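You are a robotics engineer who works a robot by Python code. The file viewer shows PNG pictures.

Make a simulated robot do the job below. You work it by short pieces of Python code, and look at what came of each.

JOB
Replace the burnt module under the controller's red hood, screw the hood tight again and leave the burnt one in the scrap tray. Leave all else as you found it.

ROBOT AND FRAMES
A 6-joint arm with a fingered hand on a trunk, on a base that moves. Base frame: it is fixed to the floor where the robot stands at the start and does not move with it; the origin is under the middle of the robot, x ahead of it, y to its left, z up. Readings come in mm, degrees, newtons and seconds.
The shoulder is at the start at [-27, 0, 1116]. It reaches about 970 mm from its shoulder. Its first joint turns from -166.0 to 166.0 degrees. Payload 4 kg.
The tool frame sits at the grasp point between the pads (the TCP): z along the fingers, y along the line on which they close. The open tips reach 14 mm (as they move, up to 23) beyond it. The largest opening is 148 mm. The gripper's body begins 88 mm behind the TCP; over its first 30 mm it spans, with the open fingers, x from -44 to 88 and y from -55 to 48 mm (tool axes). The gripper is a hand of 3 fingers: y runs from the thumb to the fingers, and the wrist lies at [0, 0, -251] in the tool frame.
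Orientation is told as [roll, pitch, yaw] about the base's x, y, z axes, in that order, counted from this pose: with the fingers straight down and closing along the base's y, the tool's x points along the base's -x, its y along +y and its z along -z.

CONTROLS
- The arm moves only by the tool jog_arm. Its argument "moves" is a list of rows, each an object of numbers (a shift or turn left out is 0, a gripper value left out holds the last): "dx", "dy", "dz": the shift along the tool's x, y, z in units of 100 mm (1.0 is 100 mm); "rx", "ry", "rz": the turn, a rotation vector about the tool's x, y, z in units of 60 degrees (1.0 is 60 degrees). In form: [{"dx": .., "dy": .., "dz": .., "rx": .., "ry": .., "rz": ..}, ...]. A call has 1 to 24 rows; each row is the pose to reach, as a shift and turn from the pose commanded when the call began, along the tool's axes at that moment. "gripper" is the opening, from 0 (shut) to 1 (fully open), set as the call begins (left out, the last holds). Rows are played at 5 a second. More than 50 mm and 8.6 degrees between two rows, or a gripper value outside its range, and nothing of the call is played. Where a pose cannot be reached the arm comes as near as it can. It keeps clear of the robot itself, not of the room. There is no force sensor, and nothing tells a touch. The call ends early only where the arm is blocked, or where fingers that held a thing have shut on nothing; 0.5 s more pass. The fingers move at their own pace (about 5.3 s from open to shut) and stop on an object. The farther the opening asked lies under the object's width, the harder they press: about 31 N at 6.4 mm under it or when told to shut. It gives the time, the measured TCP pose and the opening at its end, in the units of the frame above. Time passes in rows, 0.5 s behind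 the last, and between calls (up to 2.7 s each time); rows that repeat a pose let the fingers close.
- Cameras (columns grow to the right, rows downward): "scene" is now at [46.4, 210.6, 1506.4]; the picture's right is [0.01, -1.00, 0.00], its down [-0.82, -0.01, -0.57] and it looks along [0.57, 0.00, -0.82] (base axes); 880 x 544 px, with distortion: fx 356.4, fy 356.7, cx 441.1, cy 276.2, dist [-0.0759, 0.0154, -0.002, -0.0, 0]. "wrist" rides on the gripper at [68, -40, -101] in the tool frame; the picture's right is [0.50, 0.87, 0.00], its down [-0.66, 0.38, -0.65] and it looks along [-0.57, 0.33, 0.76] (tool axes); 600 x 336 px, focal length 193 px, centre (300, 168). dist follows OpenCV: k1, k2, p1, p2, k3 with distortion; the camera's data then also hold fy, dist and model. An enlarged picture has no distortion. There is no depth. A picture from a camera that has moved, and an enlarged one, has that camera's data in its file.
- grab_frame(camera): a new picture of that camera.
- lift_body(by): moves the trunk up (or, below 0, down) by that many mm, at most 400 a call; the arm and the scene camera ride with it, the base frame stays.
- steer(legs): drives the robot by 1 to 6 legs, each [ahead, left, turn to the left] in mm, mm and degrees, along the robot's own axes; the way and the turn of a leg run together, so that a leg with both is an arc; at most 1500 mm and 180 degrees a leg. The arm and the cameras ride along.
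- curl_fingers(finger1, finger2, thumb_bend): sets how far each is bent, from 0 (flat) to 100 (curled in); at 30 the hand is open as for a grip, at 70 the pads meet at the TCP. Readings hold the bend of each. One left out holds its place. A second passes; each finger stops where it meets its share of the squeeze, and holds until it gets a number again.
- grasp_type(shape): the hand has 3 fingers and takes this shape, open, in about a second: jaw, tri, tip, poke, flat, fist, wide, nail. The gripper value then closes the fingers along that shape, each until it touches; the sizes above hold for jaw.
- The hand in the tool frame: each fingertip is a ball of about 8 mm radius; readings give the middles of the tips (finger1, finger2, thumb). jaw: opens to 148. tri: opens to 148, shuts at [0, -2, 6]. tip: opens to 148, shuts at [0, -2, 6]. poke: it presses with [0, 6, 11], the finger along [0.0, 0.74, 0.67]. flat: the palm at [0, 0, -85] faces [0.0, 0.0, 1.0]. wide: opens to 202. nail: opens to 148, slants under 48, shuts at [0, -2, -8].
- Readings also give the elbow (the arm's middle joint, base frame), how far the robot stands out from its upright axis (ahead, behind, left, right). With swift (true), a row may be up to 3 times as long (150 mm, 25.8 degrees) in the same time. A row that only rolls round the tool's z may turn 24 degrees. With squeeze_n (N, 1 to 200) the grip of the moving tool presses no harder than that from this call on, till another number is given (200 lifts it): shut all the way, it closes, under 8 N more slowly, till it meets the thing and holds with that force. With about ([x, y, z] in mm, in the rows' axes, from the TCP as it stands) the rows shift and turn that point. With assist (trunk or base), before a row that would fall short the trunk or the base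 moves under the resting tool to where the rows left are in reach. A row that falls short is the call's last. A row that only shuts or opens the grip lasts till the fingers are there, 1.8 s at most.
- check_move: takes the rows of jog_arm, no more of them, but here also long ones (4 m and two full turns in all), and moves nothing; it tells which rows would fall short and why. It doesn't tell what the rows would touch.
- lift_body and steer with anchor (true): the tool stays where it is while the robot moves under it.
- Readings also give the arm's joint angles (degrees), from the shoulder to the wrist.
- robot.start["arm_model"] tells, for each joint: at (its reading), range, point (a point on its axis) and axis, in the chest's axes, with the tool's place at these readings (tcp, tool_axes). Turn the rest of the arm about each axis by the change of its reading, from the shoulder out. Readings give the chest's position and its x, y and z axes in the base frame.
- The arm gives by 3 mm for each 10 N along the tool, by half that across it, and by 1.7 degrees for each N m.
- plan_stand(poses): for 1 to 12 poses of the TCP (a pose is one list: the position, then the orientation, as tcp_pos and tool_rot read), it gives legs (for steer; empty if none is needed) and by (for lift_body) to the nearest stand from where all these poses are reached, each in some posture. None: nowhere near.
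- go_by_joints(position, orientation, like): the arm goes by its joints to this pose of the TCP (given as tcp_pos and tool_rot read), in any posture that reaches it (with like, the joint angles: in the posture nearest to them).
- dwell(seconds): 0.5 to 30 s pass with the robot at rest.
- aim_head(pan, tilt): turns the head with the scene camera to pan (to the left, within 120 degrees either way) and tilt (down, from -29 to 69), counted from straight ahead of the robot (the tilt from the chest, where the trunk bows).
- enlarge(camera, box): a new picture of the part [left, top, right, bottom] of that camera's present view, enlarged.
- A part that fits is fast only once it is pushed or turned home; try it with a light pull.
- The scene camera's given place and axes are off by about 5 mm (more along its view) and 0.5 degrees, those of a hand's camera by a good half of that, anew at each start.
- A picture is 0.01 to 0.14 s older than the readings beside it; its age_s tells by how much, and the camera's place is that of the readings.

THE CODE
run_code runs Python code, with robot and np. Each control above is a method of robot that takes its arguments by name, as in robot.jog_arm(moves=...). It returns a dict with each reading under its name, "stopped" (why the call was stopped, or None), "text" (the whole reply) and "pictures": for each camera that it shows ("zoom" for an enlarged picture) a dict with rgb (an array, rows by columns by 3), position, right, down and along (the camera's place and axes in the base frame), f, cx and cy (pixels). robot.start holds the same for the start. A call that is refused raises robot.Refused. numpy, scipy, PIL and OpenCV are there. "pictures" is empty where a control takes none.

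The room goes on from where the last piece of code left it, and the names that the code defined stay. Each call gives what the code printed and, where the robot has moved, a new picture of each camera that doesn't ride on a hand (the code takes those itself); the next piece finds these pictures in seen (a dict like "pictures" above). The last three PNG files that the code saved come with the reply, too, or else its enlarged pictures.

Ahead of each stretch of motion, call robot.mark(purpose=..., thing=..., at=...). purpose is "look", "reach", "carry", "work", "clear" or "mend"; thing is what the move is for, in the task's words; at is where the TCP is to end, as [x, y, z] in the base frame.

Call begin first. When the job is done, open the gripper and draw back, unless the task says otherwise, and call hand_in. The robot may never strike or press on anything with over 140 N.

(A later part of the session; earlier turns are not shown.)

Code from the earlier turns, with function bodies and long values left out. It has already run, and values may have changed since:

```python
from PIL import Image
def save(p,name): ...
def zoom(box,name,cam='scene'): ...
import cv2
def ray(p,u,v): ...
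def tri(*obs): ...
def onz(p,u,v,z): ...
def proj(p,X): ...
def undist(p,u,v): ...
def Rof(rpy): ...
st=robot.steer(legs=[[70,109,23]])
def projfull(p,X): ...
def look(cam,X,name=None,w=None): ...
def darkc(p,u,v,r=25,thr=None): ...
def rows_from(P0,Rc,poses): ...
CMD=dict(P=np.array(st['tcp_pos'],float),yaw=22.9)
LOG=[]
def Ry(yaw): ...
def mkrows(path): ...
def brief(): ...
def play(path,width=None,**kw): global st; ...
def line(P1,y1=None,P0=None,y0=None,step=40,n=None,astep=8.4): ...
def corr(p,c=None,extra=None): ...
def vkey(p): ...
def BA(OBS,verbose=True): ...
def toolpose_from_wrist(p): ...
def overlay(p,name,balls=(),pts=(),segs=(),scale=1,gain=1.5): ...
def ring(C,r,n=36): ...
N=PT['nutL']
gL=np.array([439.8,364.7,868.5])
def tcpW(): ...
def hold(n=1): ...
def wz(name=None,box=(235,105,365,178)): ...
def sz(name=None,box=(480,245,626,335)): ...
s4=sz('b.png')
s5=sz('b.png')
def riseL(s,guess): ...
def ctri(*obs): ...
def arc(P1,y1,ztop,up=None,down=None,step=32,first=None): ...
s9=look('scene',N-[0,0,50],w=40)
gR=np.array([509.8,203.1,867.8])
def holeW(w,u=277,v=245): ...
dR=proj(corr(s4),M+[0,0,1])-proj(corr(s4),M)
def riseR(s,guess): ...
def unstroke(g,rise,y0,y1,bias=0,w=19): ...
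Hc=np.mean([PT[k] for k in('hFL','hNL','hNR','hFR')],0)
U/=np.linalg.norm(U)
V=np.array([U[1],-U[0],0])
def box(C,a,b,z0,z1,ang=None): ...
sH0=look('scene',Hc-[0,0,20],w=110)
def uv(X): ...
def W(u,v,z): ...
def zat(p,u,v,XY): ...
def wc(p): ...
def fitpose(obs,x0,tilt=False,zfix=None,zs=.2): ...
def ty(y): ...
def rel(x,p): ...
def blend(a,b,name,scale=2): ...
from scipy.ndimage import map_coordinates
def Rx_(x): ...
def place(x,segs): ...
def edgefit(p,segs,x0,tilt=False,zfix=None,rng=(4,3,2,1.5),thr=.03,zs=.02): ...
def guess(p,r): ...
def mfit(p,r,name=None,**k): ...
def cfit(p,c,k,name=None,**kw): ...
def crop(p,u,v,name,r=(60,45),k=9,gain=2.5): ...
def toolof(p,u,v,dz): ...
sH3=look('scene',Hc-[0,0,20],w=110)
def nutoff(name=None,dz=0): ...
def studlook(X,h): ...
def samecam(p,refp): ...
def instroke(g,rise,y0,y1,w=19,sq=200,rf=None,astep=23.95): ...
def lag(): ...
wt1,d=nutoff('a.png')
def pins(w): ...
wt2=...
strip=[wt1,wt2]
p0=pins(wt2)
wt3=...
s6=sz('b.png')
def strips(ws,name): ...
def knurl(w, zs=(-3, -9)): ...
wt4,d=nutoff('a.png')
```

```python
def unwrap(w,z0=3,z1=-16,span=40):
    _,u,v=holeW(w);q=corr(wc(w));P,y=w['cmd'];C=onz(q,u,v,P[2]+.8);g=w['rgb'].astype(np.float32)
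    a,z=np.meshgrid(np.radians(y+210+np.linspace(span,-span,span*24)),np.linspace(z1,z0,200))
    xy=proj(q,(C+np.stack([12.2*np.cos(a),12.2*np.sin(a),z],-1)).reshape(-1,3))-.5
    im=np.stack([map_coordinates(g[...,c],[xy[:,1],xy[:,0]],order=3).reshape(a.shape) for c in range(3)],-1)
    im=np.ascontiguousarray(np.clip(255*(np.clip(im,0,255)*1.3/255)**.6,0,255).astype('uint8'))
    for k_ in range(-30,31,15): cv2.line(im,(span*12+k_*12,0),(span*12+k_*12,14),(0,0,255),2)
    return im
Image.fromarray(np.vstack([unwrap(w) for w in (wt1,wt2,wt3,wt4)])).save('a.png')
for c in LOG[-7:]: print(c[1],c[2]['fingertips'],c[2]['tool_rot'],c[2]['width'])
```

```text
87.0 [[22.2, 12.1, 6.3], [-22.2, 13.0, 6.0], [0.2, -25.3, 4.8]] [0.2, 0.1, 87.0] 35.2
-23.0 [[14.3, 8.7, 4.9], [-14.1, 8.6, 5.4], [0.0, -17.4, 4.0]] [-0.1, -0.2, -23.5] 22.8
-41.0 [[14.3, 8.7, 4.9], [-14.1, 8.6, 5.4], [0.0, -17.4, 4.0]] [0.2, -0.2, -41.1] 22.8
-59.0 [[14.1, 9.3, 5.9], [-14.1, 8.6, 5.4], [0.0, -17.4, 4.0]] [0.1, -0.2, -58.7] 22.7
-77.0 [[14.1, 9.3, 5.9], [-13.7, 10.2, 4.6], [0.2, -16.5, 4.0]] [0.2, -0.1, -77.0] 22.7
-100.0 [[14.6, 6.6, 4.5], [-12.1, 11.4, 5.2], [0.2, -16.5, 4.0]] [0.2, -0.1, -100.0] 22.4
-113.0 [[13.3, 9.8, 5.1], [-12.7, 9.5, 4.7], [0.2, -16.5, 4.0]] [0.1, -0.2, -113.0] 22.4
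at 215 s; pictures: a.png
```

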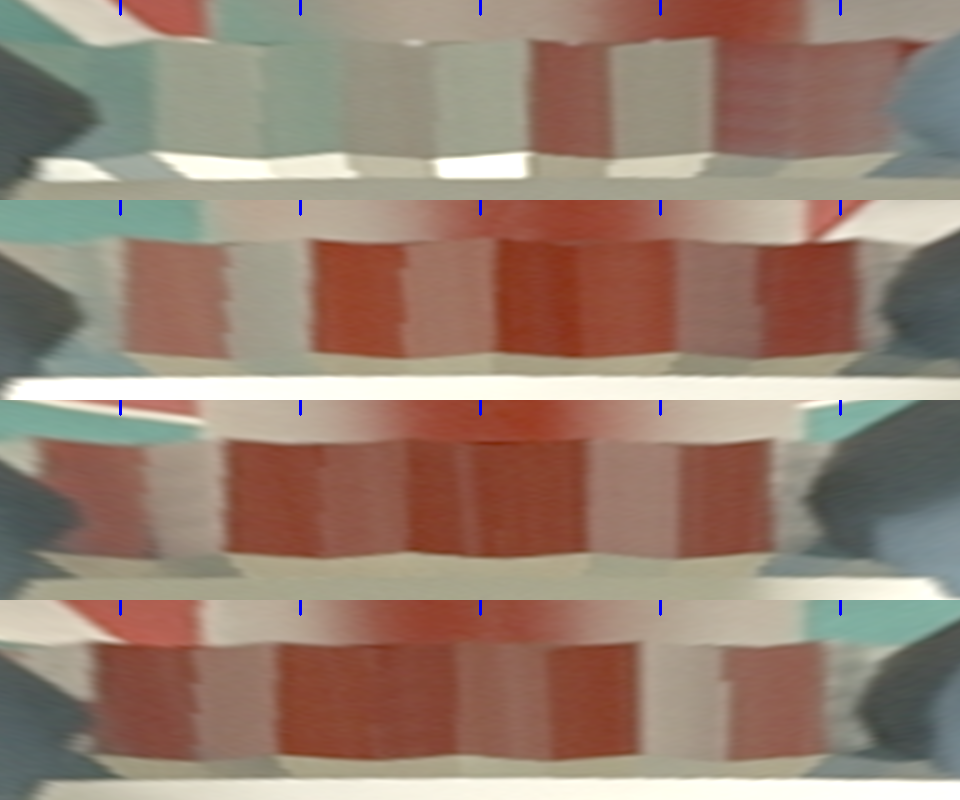

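```python
robot.mark(purpose='clear',thing='right thumb nut',at=CMD['P'].tolist())
play(hold(1),width=38)
wt5=wz();print(knurl(wt5))
gF=np.array([565.7,148.9,861.4])
robot.mark(purpose='reach',thing='left thumb nut on its peg',at=gF.tolist())
path=arc(gF,55,900,up=887,down=879);print(len(path))
play(path)
w,d=nutoff('a.png');s13=sz('b.png');print(riseR(s13,0))
def shift(a,b,bx,mask=None):
    x0,y0,x1,y1=bx
    def e(p):
        g=cv2.GaussianBlur(np.log(p['rgb'].astype(np.float32)+12),(0,0),1.0);return np.sqrt((cv2.Sobel(g,5,1,0)**2+cv2.Sobel(g,5,0,1)**2).sum(2))[y0:y1,x0:x1].copy()
    _,Wm=cv2.findTransformECC(e(a),e(b),np.eye(2,3,dtype=np.float32),cv2.MOTION_TRANSLATION,(3,100,1e-6),None,1);return Wm[:,2]
for r_ in (s4,s5):
    a=shift(r_,s13,(628,238,664,270));b=shift(r_,s13,(612,395,668,448));c=shift(r_,s13,(420,135,476,190));print(a,b,c,(a-(b+c)/2)@dR/(dR@dR))
```

```text
t 216.3 stopped None | cmd [509.8 203.1 867.8] -113.0 | tcp [510.0, 204.3, 867.3] [0.1, -0.2, -112.9] err [ 0.2  1.2 -0.5] w 37.9 
   tips [[23.7, 13.7, 6.0], [-23.1, 14.2, 5.7], [0.1, -26.6, 5.9]] bend [60.0, 60.0, 60.0] J [11.9, 31.6, 0.0, 105.5, 2.6, 35.0, 31.9]
[ 73.5  80.5  88.   95.5 102.5 110.5 117. ]
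22
t 221.7 stopped None | cmd [565.7 148.9 861.4] 55.0 | tcp [564.7, 149.7, 862.4] [0.0, -0.1, 55.0] err [-1.   0.8  1. ] w 37.9 
   tips [[23.7, 13.7, 6.0], [-23.1, 14.2, 5.7], [0.1, -26.6, 5.9]] bend [60.0, 60.0, 60.0] J [18.9, 37.7, 0.0, 94.4, 4.3, 40.3, -144.1]
hole 266.5 246.5 offset [ 1.35 -0.33  0.  ] [564.39 147.64 861.11]
0.04015995926110536
[-0.27 -0.33] [-0.28 -0.34] [-0.3  -0.31] 0.011113051052678994
[-0.29 -0.42] [-0.28 -0.44] [-0.31 -0.36] 0.00834424193399215
at 223 s; pictures: scene, a.png, b.png
```

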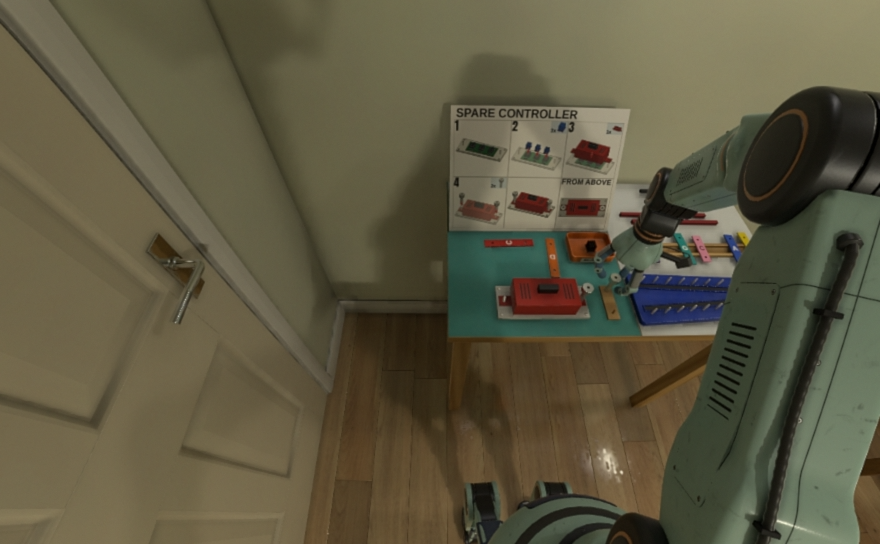

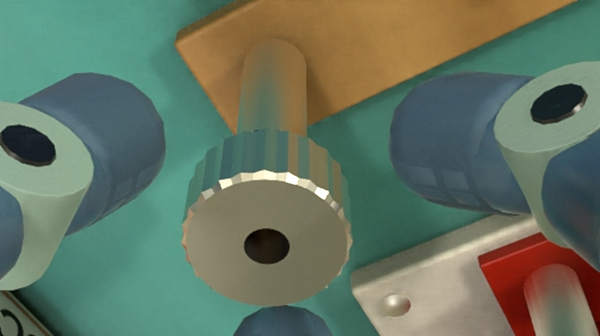

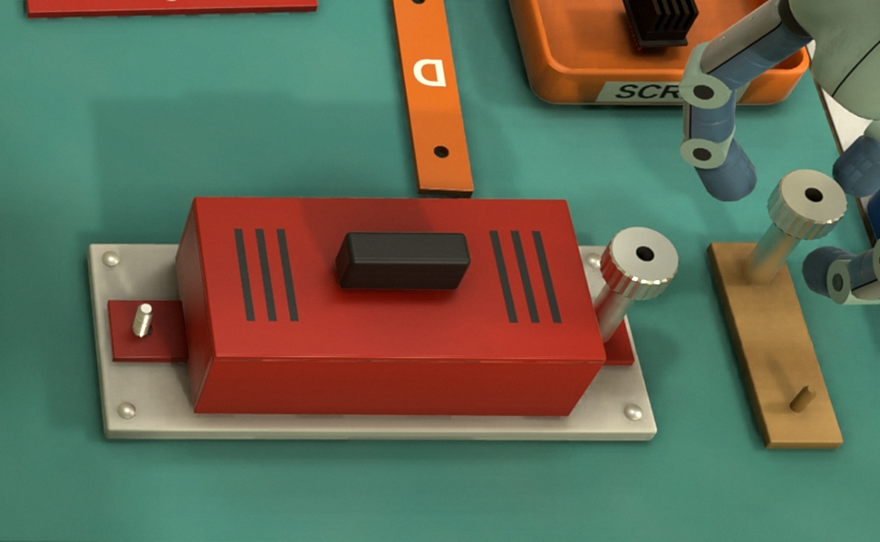

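```python
sH4=look('scene',Hc-[0,0,20],w=110);blend(sH3,sH4,'a.png',scale=1.6)
s14=look('scene',N-[0,0,50],w=40);overlay(s14,'b.png');blend(s9,s14,'c.png',scale=1.3)
for nm,bx in dict(rivet=(70,395,130,460),ltab=(72,262,100,360),ltop=(235,165,345,310),rtop=(580,165,700,310),rivR=(750,395,820,460)).items(): print(nm,shift(sH3,sH4,bx),shift(sH0,sH4,bx))
```

```text
rivet [-0.03  0.01] [0.18 0.02]
ltab [-1.89 -3.86] [ 1.26 -1.05]
ltop [-1.63 -3.23] [ 1.91 -0.24]
rtop [-1.77 -1.31] [2.03 1.48]
rivR [0.15 0.11] [0.19 0.  ]
at 228 s; pictures: a.png, b.png, c.png
```

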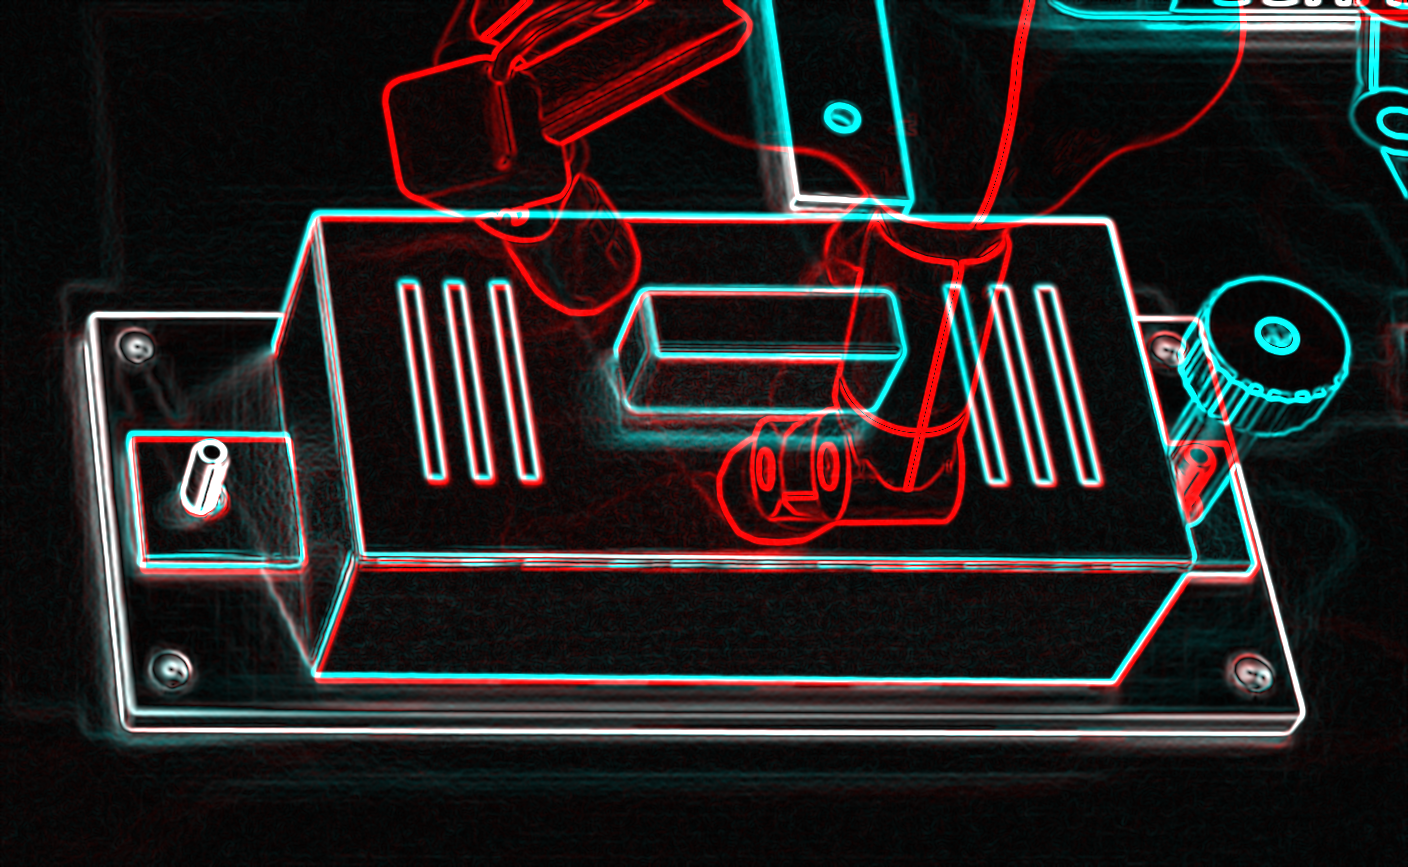

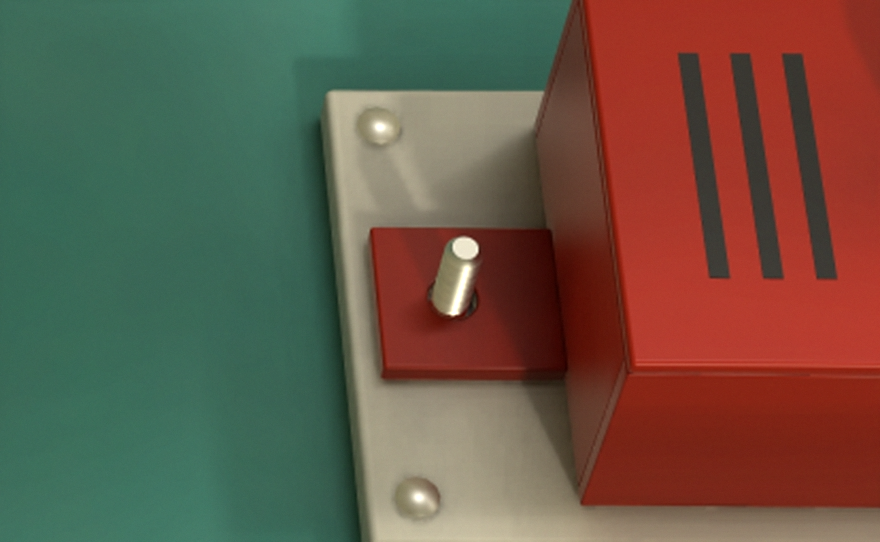

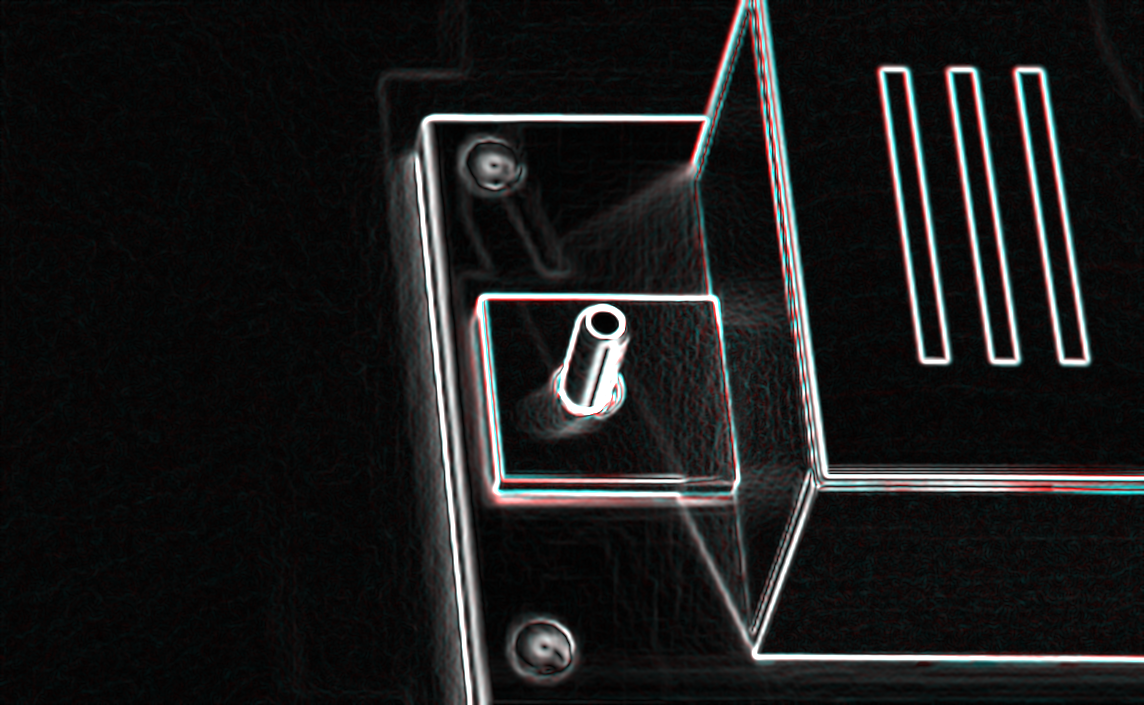

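```python
P=CMD['P']+[0.9,0,0];y=CMD['yaw']
play([(P,y),(P,y)],width=19,squeeze_n=12)
w,d=nutoff()
assert np.linalg.norm(d)<2 and st['width']<28
robot.mark(purpose='carry',thing='left thumb nut to its stud',at=[gL[0],gL[1],872])
path=arc([440.3,364.4,891],111,945,up=900,down=915,first=[5,10])+[(np.array([440.3,364.4,884.5]),111)];print(len(path))
play(path)
stL=W(87.5,0,812.6)
w,d=nutoff()
s15,w15=studlook(stL,18)
```

```text
t 231.9 stopped None | cmd [566.6 148.9 861.4] 55.0 | tcp [567.3, 148.1, 861.5] [0.1, -0.1, 54.9] err [ 0.7 -0.8  0.1] w 22.6 
   tips [[16.7, 8.4, 5.4], [-14.5, 7.6, 5.3], [-0.4, -17.2, 5.1]] bend [65.0, 65.0, 64.0] J [18.9, 37.9, 0.0, 94.2, 4.2, 40.4, -143.9]
hole 281.5 252.5 offset [-0.71  0.95  0.  ] [564.95 149.01 860.51]
17
t 236.2 stopped None | cmd [440.3 364.4 884.5] 111 | tcp [437.4, 365.9, 884.4] [0.2, -0.1, 111.2] err [-2.9  1.5 -0.1] w 22.8 
   tips [[16.7, 8.4, 5.4], [-14.5, 7.6, 5.3], [-0.4, -17.2, 5.1]] bend [65.0, 65.0, 64.0] J [-8.8, 29.0, 0.0, 107.0, -1.9, 36.2, -167.9]
hole 281.5 252.5 offset [-1.19 -0.06  0.  ] [436.64 364.39 884.87]
at 238 s; pictures: scene, a.png, b.png
```

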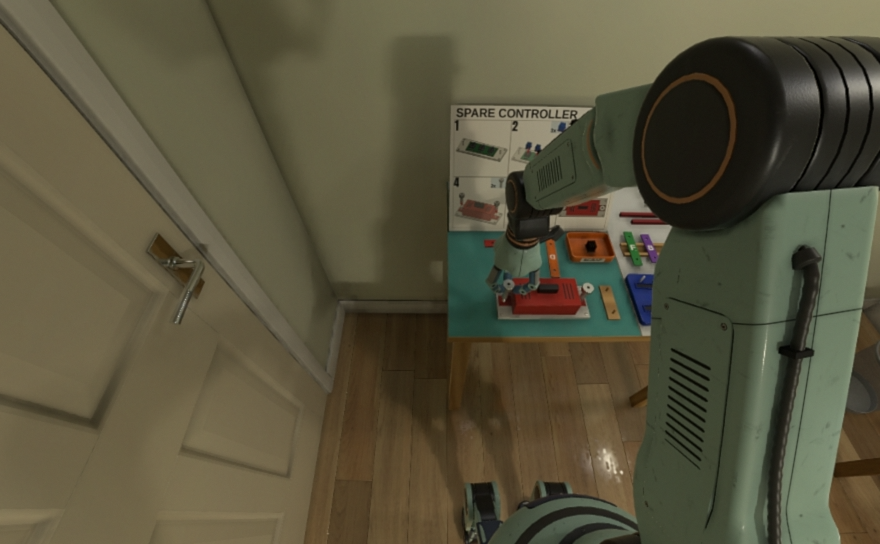

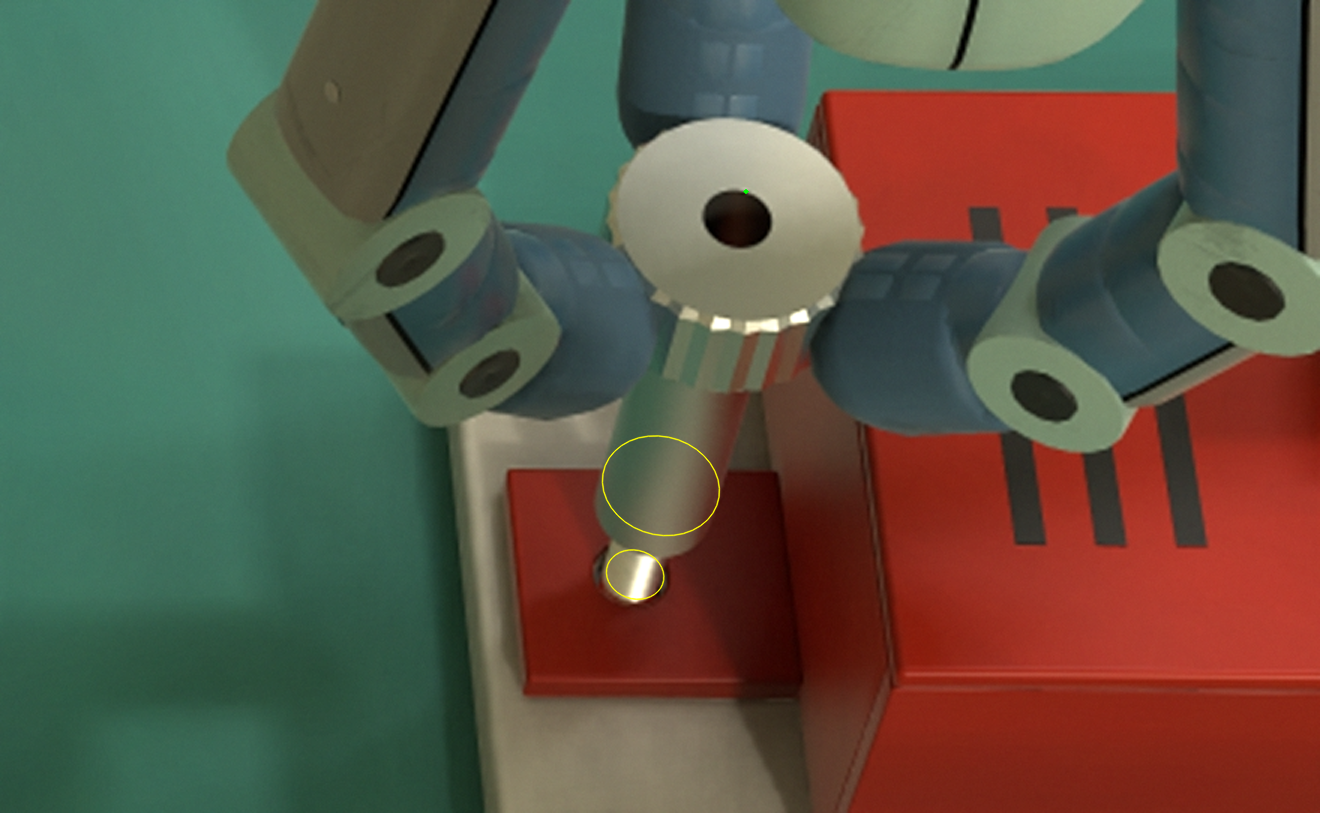

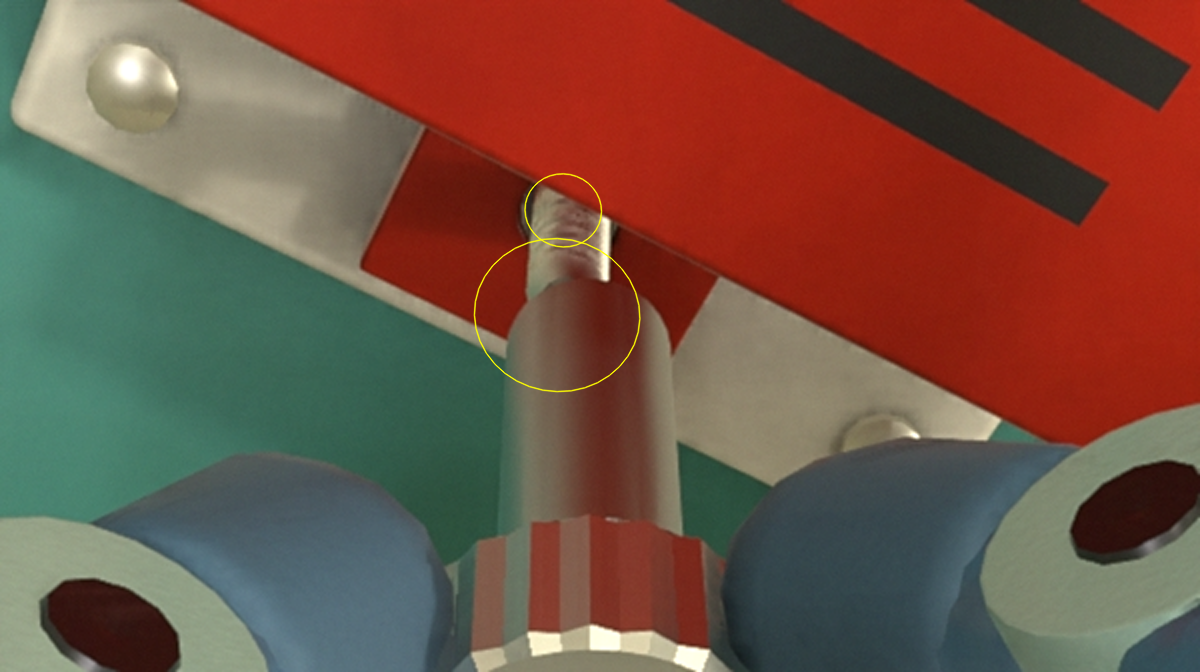

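```python
def footoff(s,w,bs,bw,rv):
    s=samecam(s,sH0);B,e=ctri((s,bs[0]/1.5,bs[1]/1.5),(w,bw[0]/2,bw[1]/2));r,e2=ctri((sH0,135/1.6,346/1.6),(w,rv[0]/2,rv[1]/2))
    stud=r-8.0*U-34*V+[0,0,18.3];print('foot',B,e,'stud tip',stud,e2,'move',stud-B);return stud-B
m=footoff(s15,w15,(654,508),(589,353),(133,87))
P=CMD['P']+np.r_[m[:2]*0.55,-1.2]
play([(P,111)])
s15,w15=studlook(stL,17)
```

```text
foot [436.28 364.47 831.4 ] [0.04, 0.04] stud tip [438.98 364.78 828.01] [0.45, 0.45] move [ 2.69  0.31 -3.39]
t 241.9 stopped None | cmd [441.78 364.57 883.3 ] 111 | tcp [440.0, 364.1, 883.9] [0.1, -0.1, 111.1] err [-1.78 -0.47  0.6 ] w 22.4 
   tips [[16.7, 8.4, 5.4], [-14.0, 9.8, 5.5], [-0.4, -17.2, 5.1]] bend [65.0, 66.0, 64.0] J [-8.6, 29.2, 0.0, 106.7, -1.9, 36.2, -168.1]
at 244 s; pictures: scene, a.png, b.png
```

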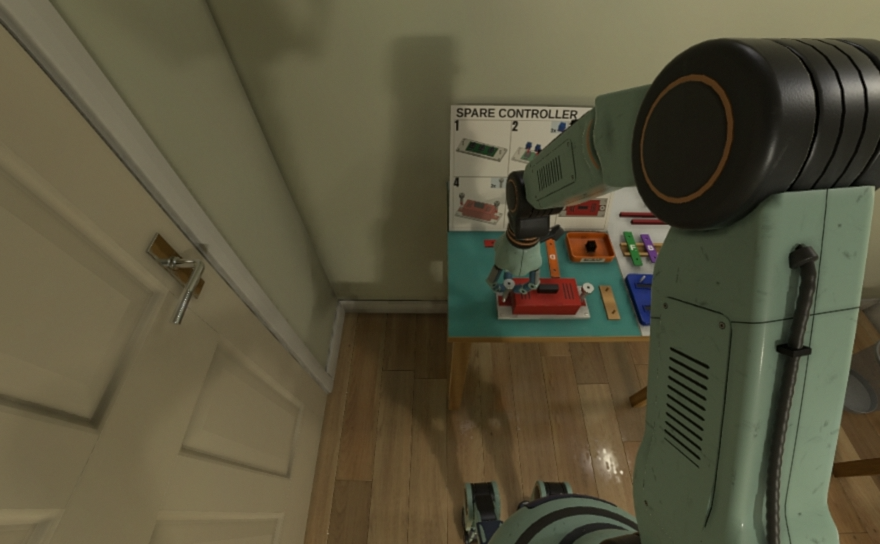

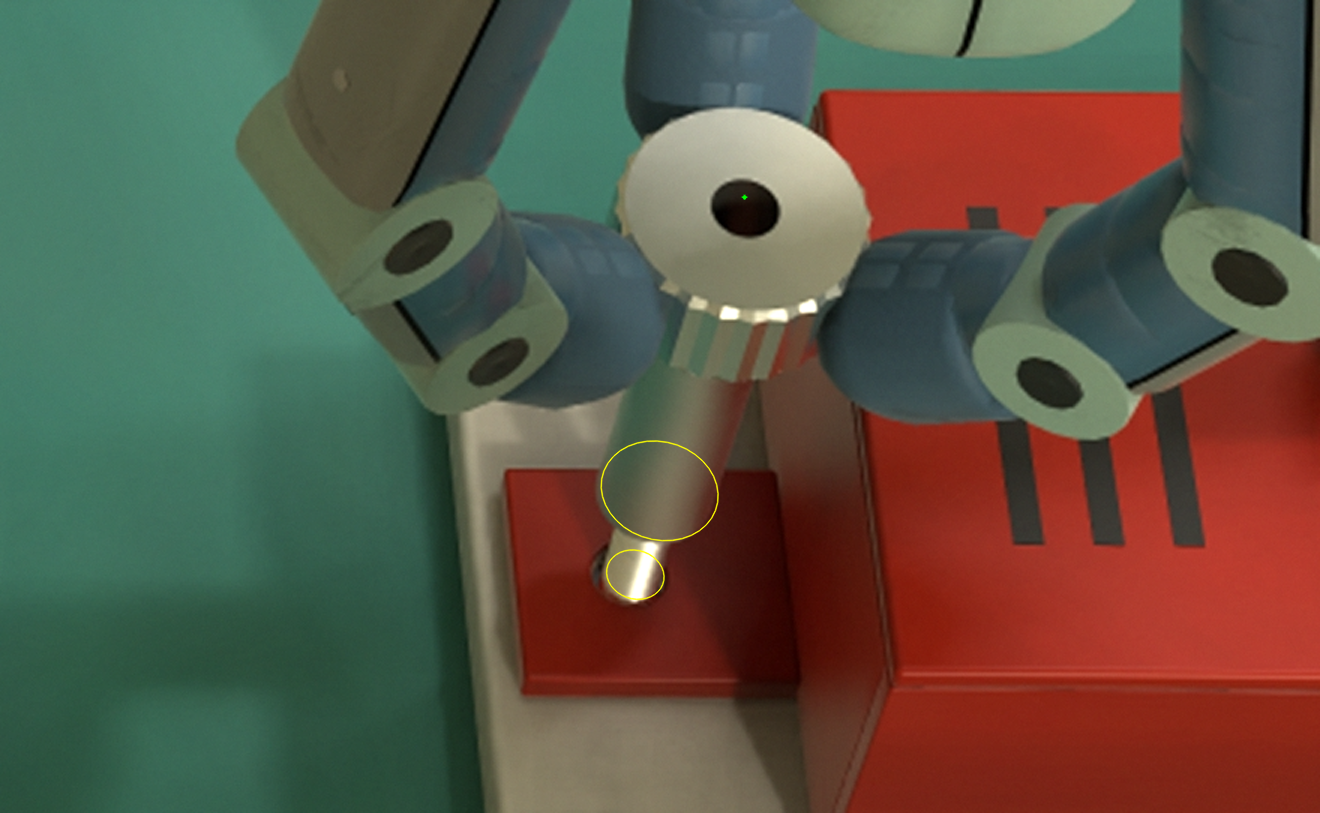

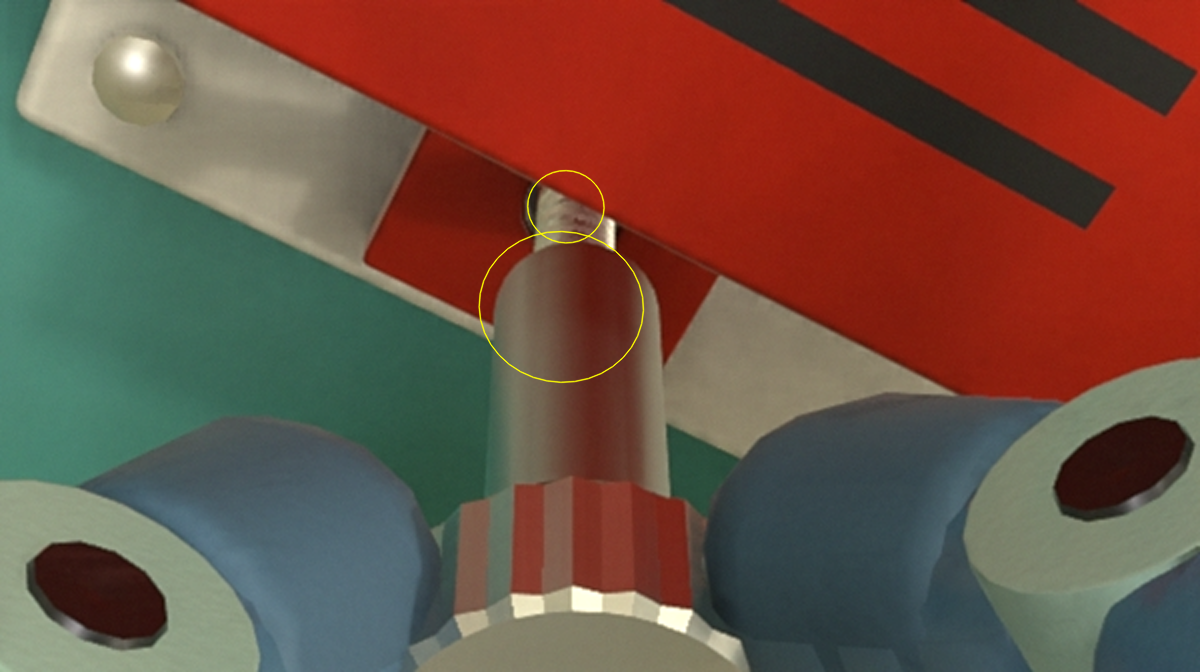

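```python
m=footoff(s15,w15,(656,492),(577,317),(139,78))
if np.linalg.norm(m[:2])<1.0:
    P=CMD['P']+np.r_[m[:2]*0.3,0]
    play([(P-[0,0,d],111) for d in (2,4,6.3)])
    w,d=nutoff()
    s15,w15=studlook(stL,11)
```

```text
foot [438.74 364.49 830.27] [0.49, 0.49] stud tip [439.19 364.66 827.54] [0.61, 0.61] move [ 0.45  0.17 -2.72]
t 247.5 stopped None | cmd [441.92 364.62 877.  ] 111 | tcp [441.9, 365.8, 878.2] [0.1, -0.1, 111.1] err [-0.02  1.18  1.2 ] w 22.4 
   tips [[16.7, 8.4, 5.4], [-14.8, 8.9, 5.3], [-0.4, -17.2, 5.1]] bend [65.0, 65.0, 64.0] J [-8.6, 30.0, 0.0, 106.5, -1.9, 35.6, -168.1]
hole 282.5 251.5 offset [-1.13 -0.29  0.  ] [439.59 365.31 877.79]
at 249 s; pictures: scene, a.png, b.png
```

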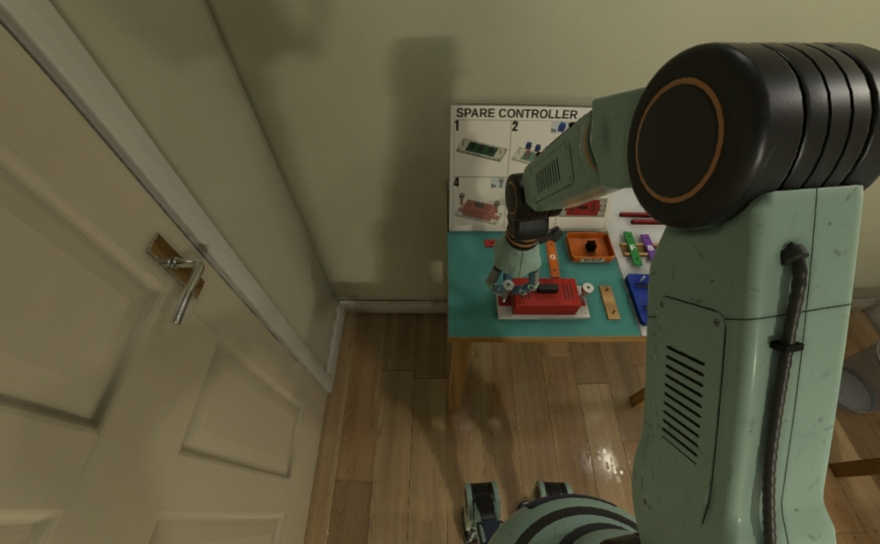

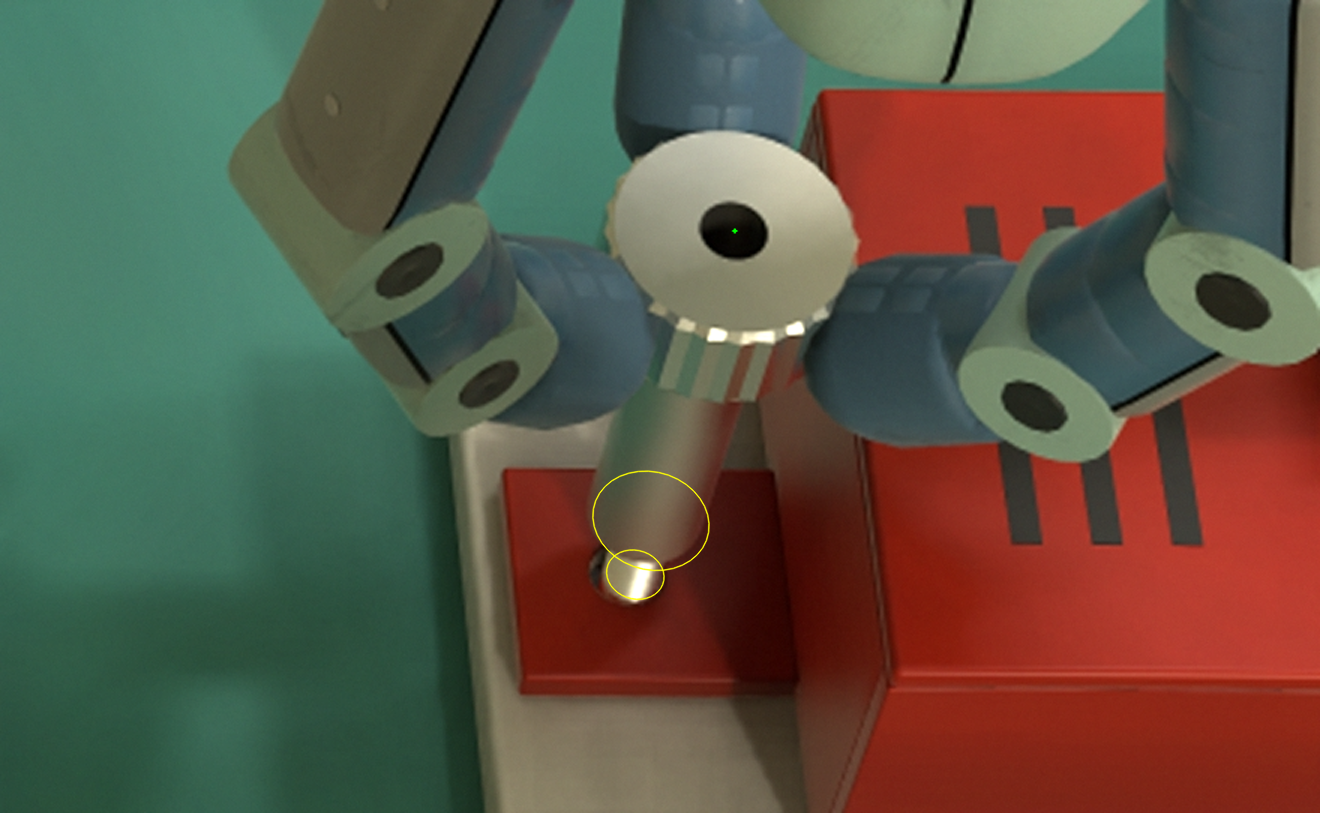

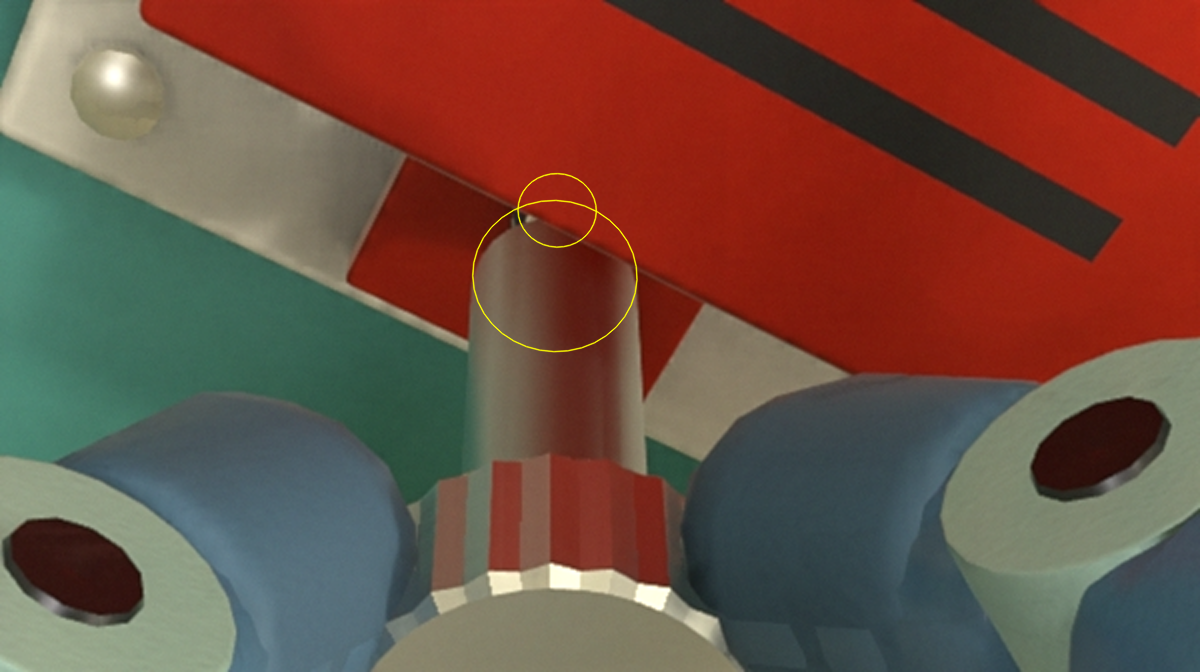

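```python
gL2=np.array([440.2,364.7,868.0])
robot.mark(purpose='work',thing='screw the left thumb nut tight',at=gL2.tolist())
Q=gL2+[0.2,0,0.6]
play([(gL2+[1.2,0,6],111),(gL2+[.7,0,3],111),(Q,111)]+line(Q,-224,P0=Q,astep=23.95))
w,d=nutoff('a.png');s6=sz('b.png');rise=riseL(s6,3);print('RISE',rise)
if abs(rise-3.07)<0.5 and not st['stopped']:
  for i in range(3):
    instroke(gL2,rise+0.2,111,-224,rf=riseL)
    w,d=nutoff('a.png');s6=sz('b.png');r=riseL(s6,rise-.9);print('RISE',r)
    ok=abs(rise-r-0.93)<0.4 and not st['stopped'] and r>1.0;rise=r
    if not ok: break
```

```text
t 253.6 stopped None | cmd [440.4 364.7 868.6] -224.0 | tcp [440.9, 365.4, 868.7] [0.1, 0.1, 136.0] err [0.5 0.7 0.1] w 22.6 
   tips [[16.7, 8.4, 5.4], [-14.8, 8.9, 5.3], [-0.4, -17.2, 5.1]] bend [65.0, 65.0, 64.0] J [-8.6, 30.9, 0.0, 106.6, -2.2, 34.5, 167.4]
hole 280.5 252.5 offset [-1.02 -0.41  0.  ] [441.22 365.68 867.68]
RISE 3.2653371071120127
t 259.3 stopped None | cmd [440.2  364.7  870.87] 111.0 | tcp [440.0, 365.5, 869.4] [-0.2, 0.0, 111.4] err [-0.2   0.8  -1.47] w 34.8 
   tips [[21.5, 11.7, 5.1], [-21.7, 11.2, 6.5], [0.4, -24.1, 5.7]] bend [61.0, 61.0, 60.0] J [-8.7, 30.6, 0.0, 107.1, -2.2, 34.2, -168.0]
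  free rise 3.212935285971213
t 264.4 stopped None | cmd [440.2  364.7  870.87] -224.0 | tcp [440.1, 365.2, 869.6] [0.2, -0.1, 136.1] err [-0.1   0.5  -1.27] w 23.8 
   tips [[15.2, 9.3, 5.4], [-14.8, 7.7, 4.3], [0.3, -18.5, 5.2]] bend [66.0, 67.0, 64.0] J [-8.6, 30.8, 0.0, 106.7, -2.0, 34.7, 167.0]
hole 274.5 242.5 offset [ 0.98 -0.03  0.  ] [437.99 364.64 869.77]
RISE 2.3003643682969352
t 269.2 stopped None | cmd [440.2 364.7 869.9] 111.0 | tcp [439.7, 365.0, 869.0] [0.1, 0.1, 111.0] err [-0.5  0.3 -0.9] w 33.4 
   tips [[20.9, 12.2, 6.4], [-20.8, 11.0, 6.4], [0.0, -24.8, 6.3]] bend [61.0, 61.0, 61.0] J [-8.7, 30.8, 0.0, 106.8, -2.3, 34.5, -167.5]
  free rise 2.1778523489932917
t 273.7 stopped None | cmd [440.2 364.7 869.9] -224.0 | tcp [440.1, 365.0, 869.3] [-0.1, 0.0, 136.2] err [-0.1  0.3 -0.6] w 22.3 
   tips [[15.3, 7.9, 4.8], [-14.9, 7.7, 3.9], [0.0, -17.9, 4.7]] bend [66.0, 66.0, 64.0] J [-8.5, 30.8, 0.0, 106.9, -1.9, 34.3, 166.7]
hole 274.5 241.5 offset [ 1.15 -0.08  0.  ] [440.   363.57 868.95]
RISE 1.2763082861780024
t 278.5 stopped None | cmd [440.2  364.7  868.88] 111.0 | tcp [440.0, 364.4, 869.2] [0.1, 0.1, 110.8] err [-0.2  -0.3   0.32] w 34.4 
   tips [[21.3, 11.5, 5.9], [-21.8, 12.3, 4.3], [-0.3, -24.3, 6.9]] bend [61.0, 61.0, 61.0] J [-8.6, 31.0, 0.0, 106.7, -2.2, 34.5, -167.5]
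  free rise 1.3227929788332562
t 282.6 stopped None | cmd [440.2  364.7  868.88] -224.0 | tcp [441.5, 365.8, 866.7] [-0.1, 0.0, 135.8] err [ 1.3   1.1  -2.18] w 25.1 
   tips [[15.6, 8.8, 3.8], [-13.1, 8.0, 3.7], [-0.2, -16.7, 3.6]] bend [66.0, 67.0, 64.0] J [-8.6, 31.0, 0.0, 107.0, -2.1, 33.8, 167.4]
hole 276.5 249.5 offset [-0.34  0.01  0.  ] [440.03 365.2  865.79]
RISE 1.9788536027546582
at 283 s; pictures: scene, a.png, b.png
```

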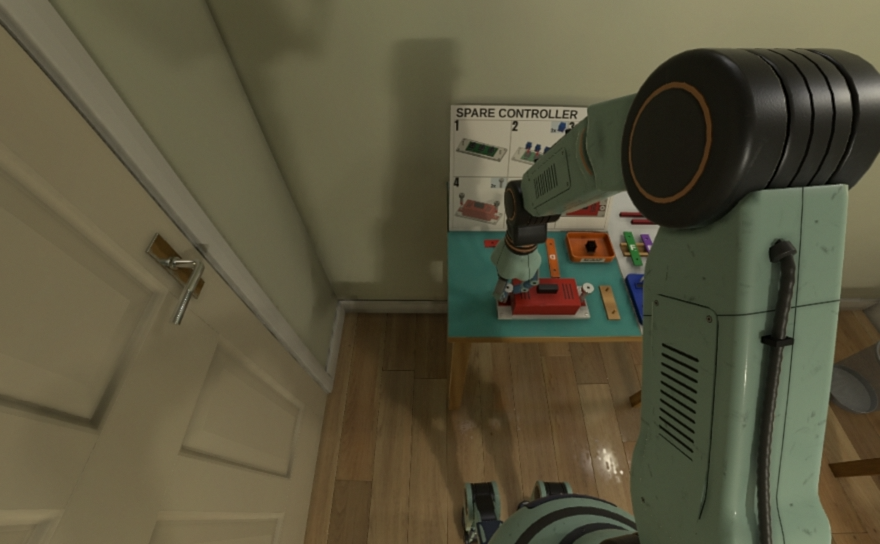

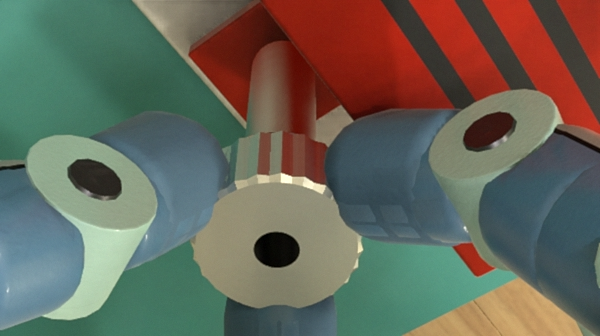

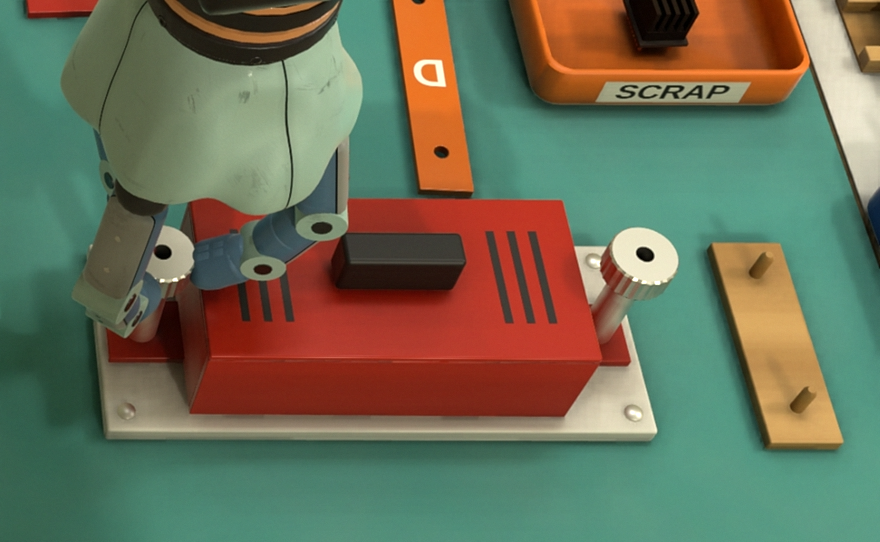

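```python
gL3=gL2+[0,0,0.5]
play(hold(1)+[(gL3,CMD['yaw'])]+line(gL3,-12,P0=gL3,astep=23.95),width=34)
dL=proj(corr(s4),N+[0,0,1])-proj(corr(s4),N)
def holec(s,u,v):
    g=s['rgb'].astype(np.float32).mean(2);yy,xx=np.mgrid[:g.shape[0],:g.shape[1]]+.5
    for _ in range(3):
        r=np.hypot((xx-u)/1.15,yy-v);m=r<9.2;lo=np.median(g[r<5]);hi=np.median(g[(r>9)&(r<11)])
        wgt=np.clip(((hi-g)/(hi-lo)-.25)/.5,0,1)*m;u,v=(wgt*xx).sum()/wgt.sum(),(wgt*yy).sum()/wgt.sum()
    return np.array([u,v])
def fineL(s):
    a=holec(s,163,252.5)-holec(s4,163,252.5);b=shift(s4,s,(95,395,150,448));c=shift(s4,s,(612,395,668,448));return (a-(2*b+c)/3)@dL/(dL@dL)
def fineR(s):
    a=shift(s4,s,(628,238,664,270));b=shift(s4,s,(612,395,668,448));return (a-b)@dR/(dR@dR)
s16=sz('b.png');print(riseL(s16,.3),fineL(s16),fineL(s6),'right',fineR(s16))
```

```text
t 286.0 stopped None | cmd [440.2 364.7 868.5] -12.0 | tcp [439.7, 364.9, 869.2] [0.0, 0.0, -12.0] err [-0.5  0.2  0.7] w 34.4 
   tips [[20.6, 11.7, 6.8], [-21.2, 11.5, 5.5], [-0.6, -25.4, 6.1]] bend [61.0, 61.0, 61.0] J [-8.7, 30.8, 0.0, 106.9, -2.2, 34.3, -44.8]
0.544886499580766 0.4094546888720968 0.31823878905375225 right 0.0018144660011009336
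at 286 s; pictures: scene, b.png
```

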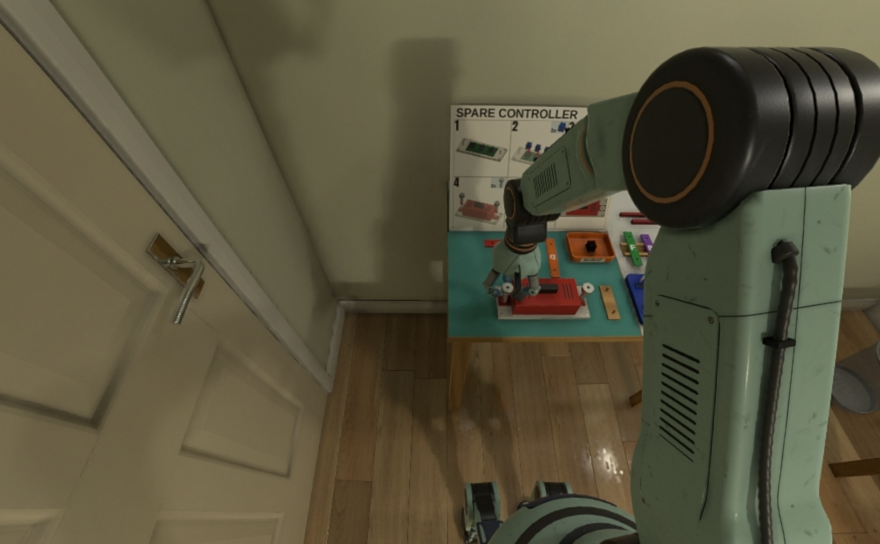

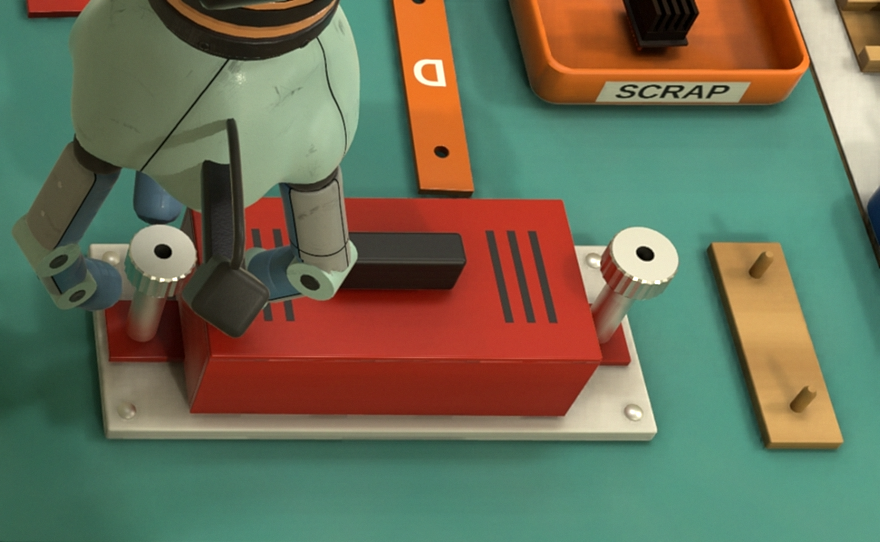

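```python
play(hold(1)+line(gL3,-131,astep=23.95)+line(gL3,-172,y0=-131,astep=14),width=0)
wl1,d=nutoff();s17=sz();print(fineL(s17),knurl(wl1))
play(line(gL3,-178))
wl2,d=nutoff();s18=sz('b.png');print(fineL(s18),knurl(wl2))
Image.fromarray(np.vstack([unwrap(w) for w in (wl1,wl2)])).save('a.png')
```

```text
t 289.0 stopped None | cmd [440.2 364.7 868.5] -172.0 | tcp [440.3, 364.7, 867.1] [0.1, 0.0, -172.1] err [ 0.1  0.  -1.4] w 20.6 
   tips [[14.6, 7.0, 5.0], [-12.6, 9.7, 4.7], [-0.2, -16.3, 5.5]] bend [66.0, 66.0, 65.0] J [-8.7, 31.0, 0.0, 106.8, -2.3, 34.3, 115.5]
hole 280.5 244.5 offset [ 0.87 -0.15  0.  ] [439.19 364.81 867.3 ]
0.0066421586316383185 [11.5 19.5 26.5 41.8 48.5 57.  63. ]
t 289.6 stopped None | cmd [440.2 364.7 868.5] -178.0 | tcp [440.4, 364.7, 867.0] [0.0, 0.0, -178.0] err [ 0.2  0.  -1.5] w 20.6 
   tips [[15.3, 7.9, 4.6], [-14.7, 9.8, 5.0], [-0.2, -16.3, 5.5]] bend [66.0, 66.0, 65.0] J [-8.7, 31.0, 0.0, 106.8, -2.3, 34.2, 121.4]
hole 279.5 245.5 offset [ 0.62 -0.22  0.  ] [439.75 364.25 866.99]
-0.08566846351648204 [12.8 19.8 34.8 41.8 50.  56.2]
at 290 s; pictures: scene, b.png, a.png
```

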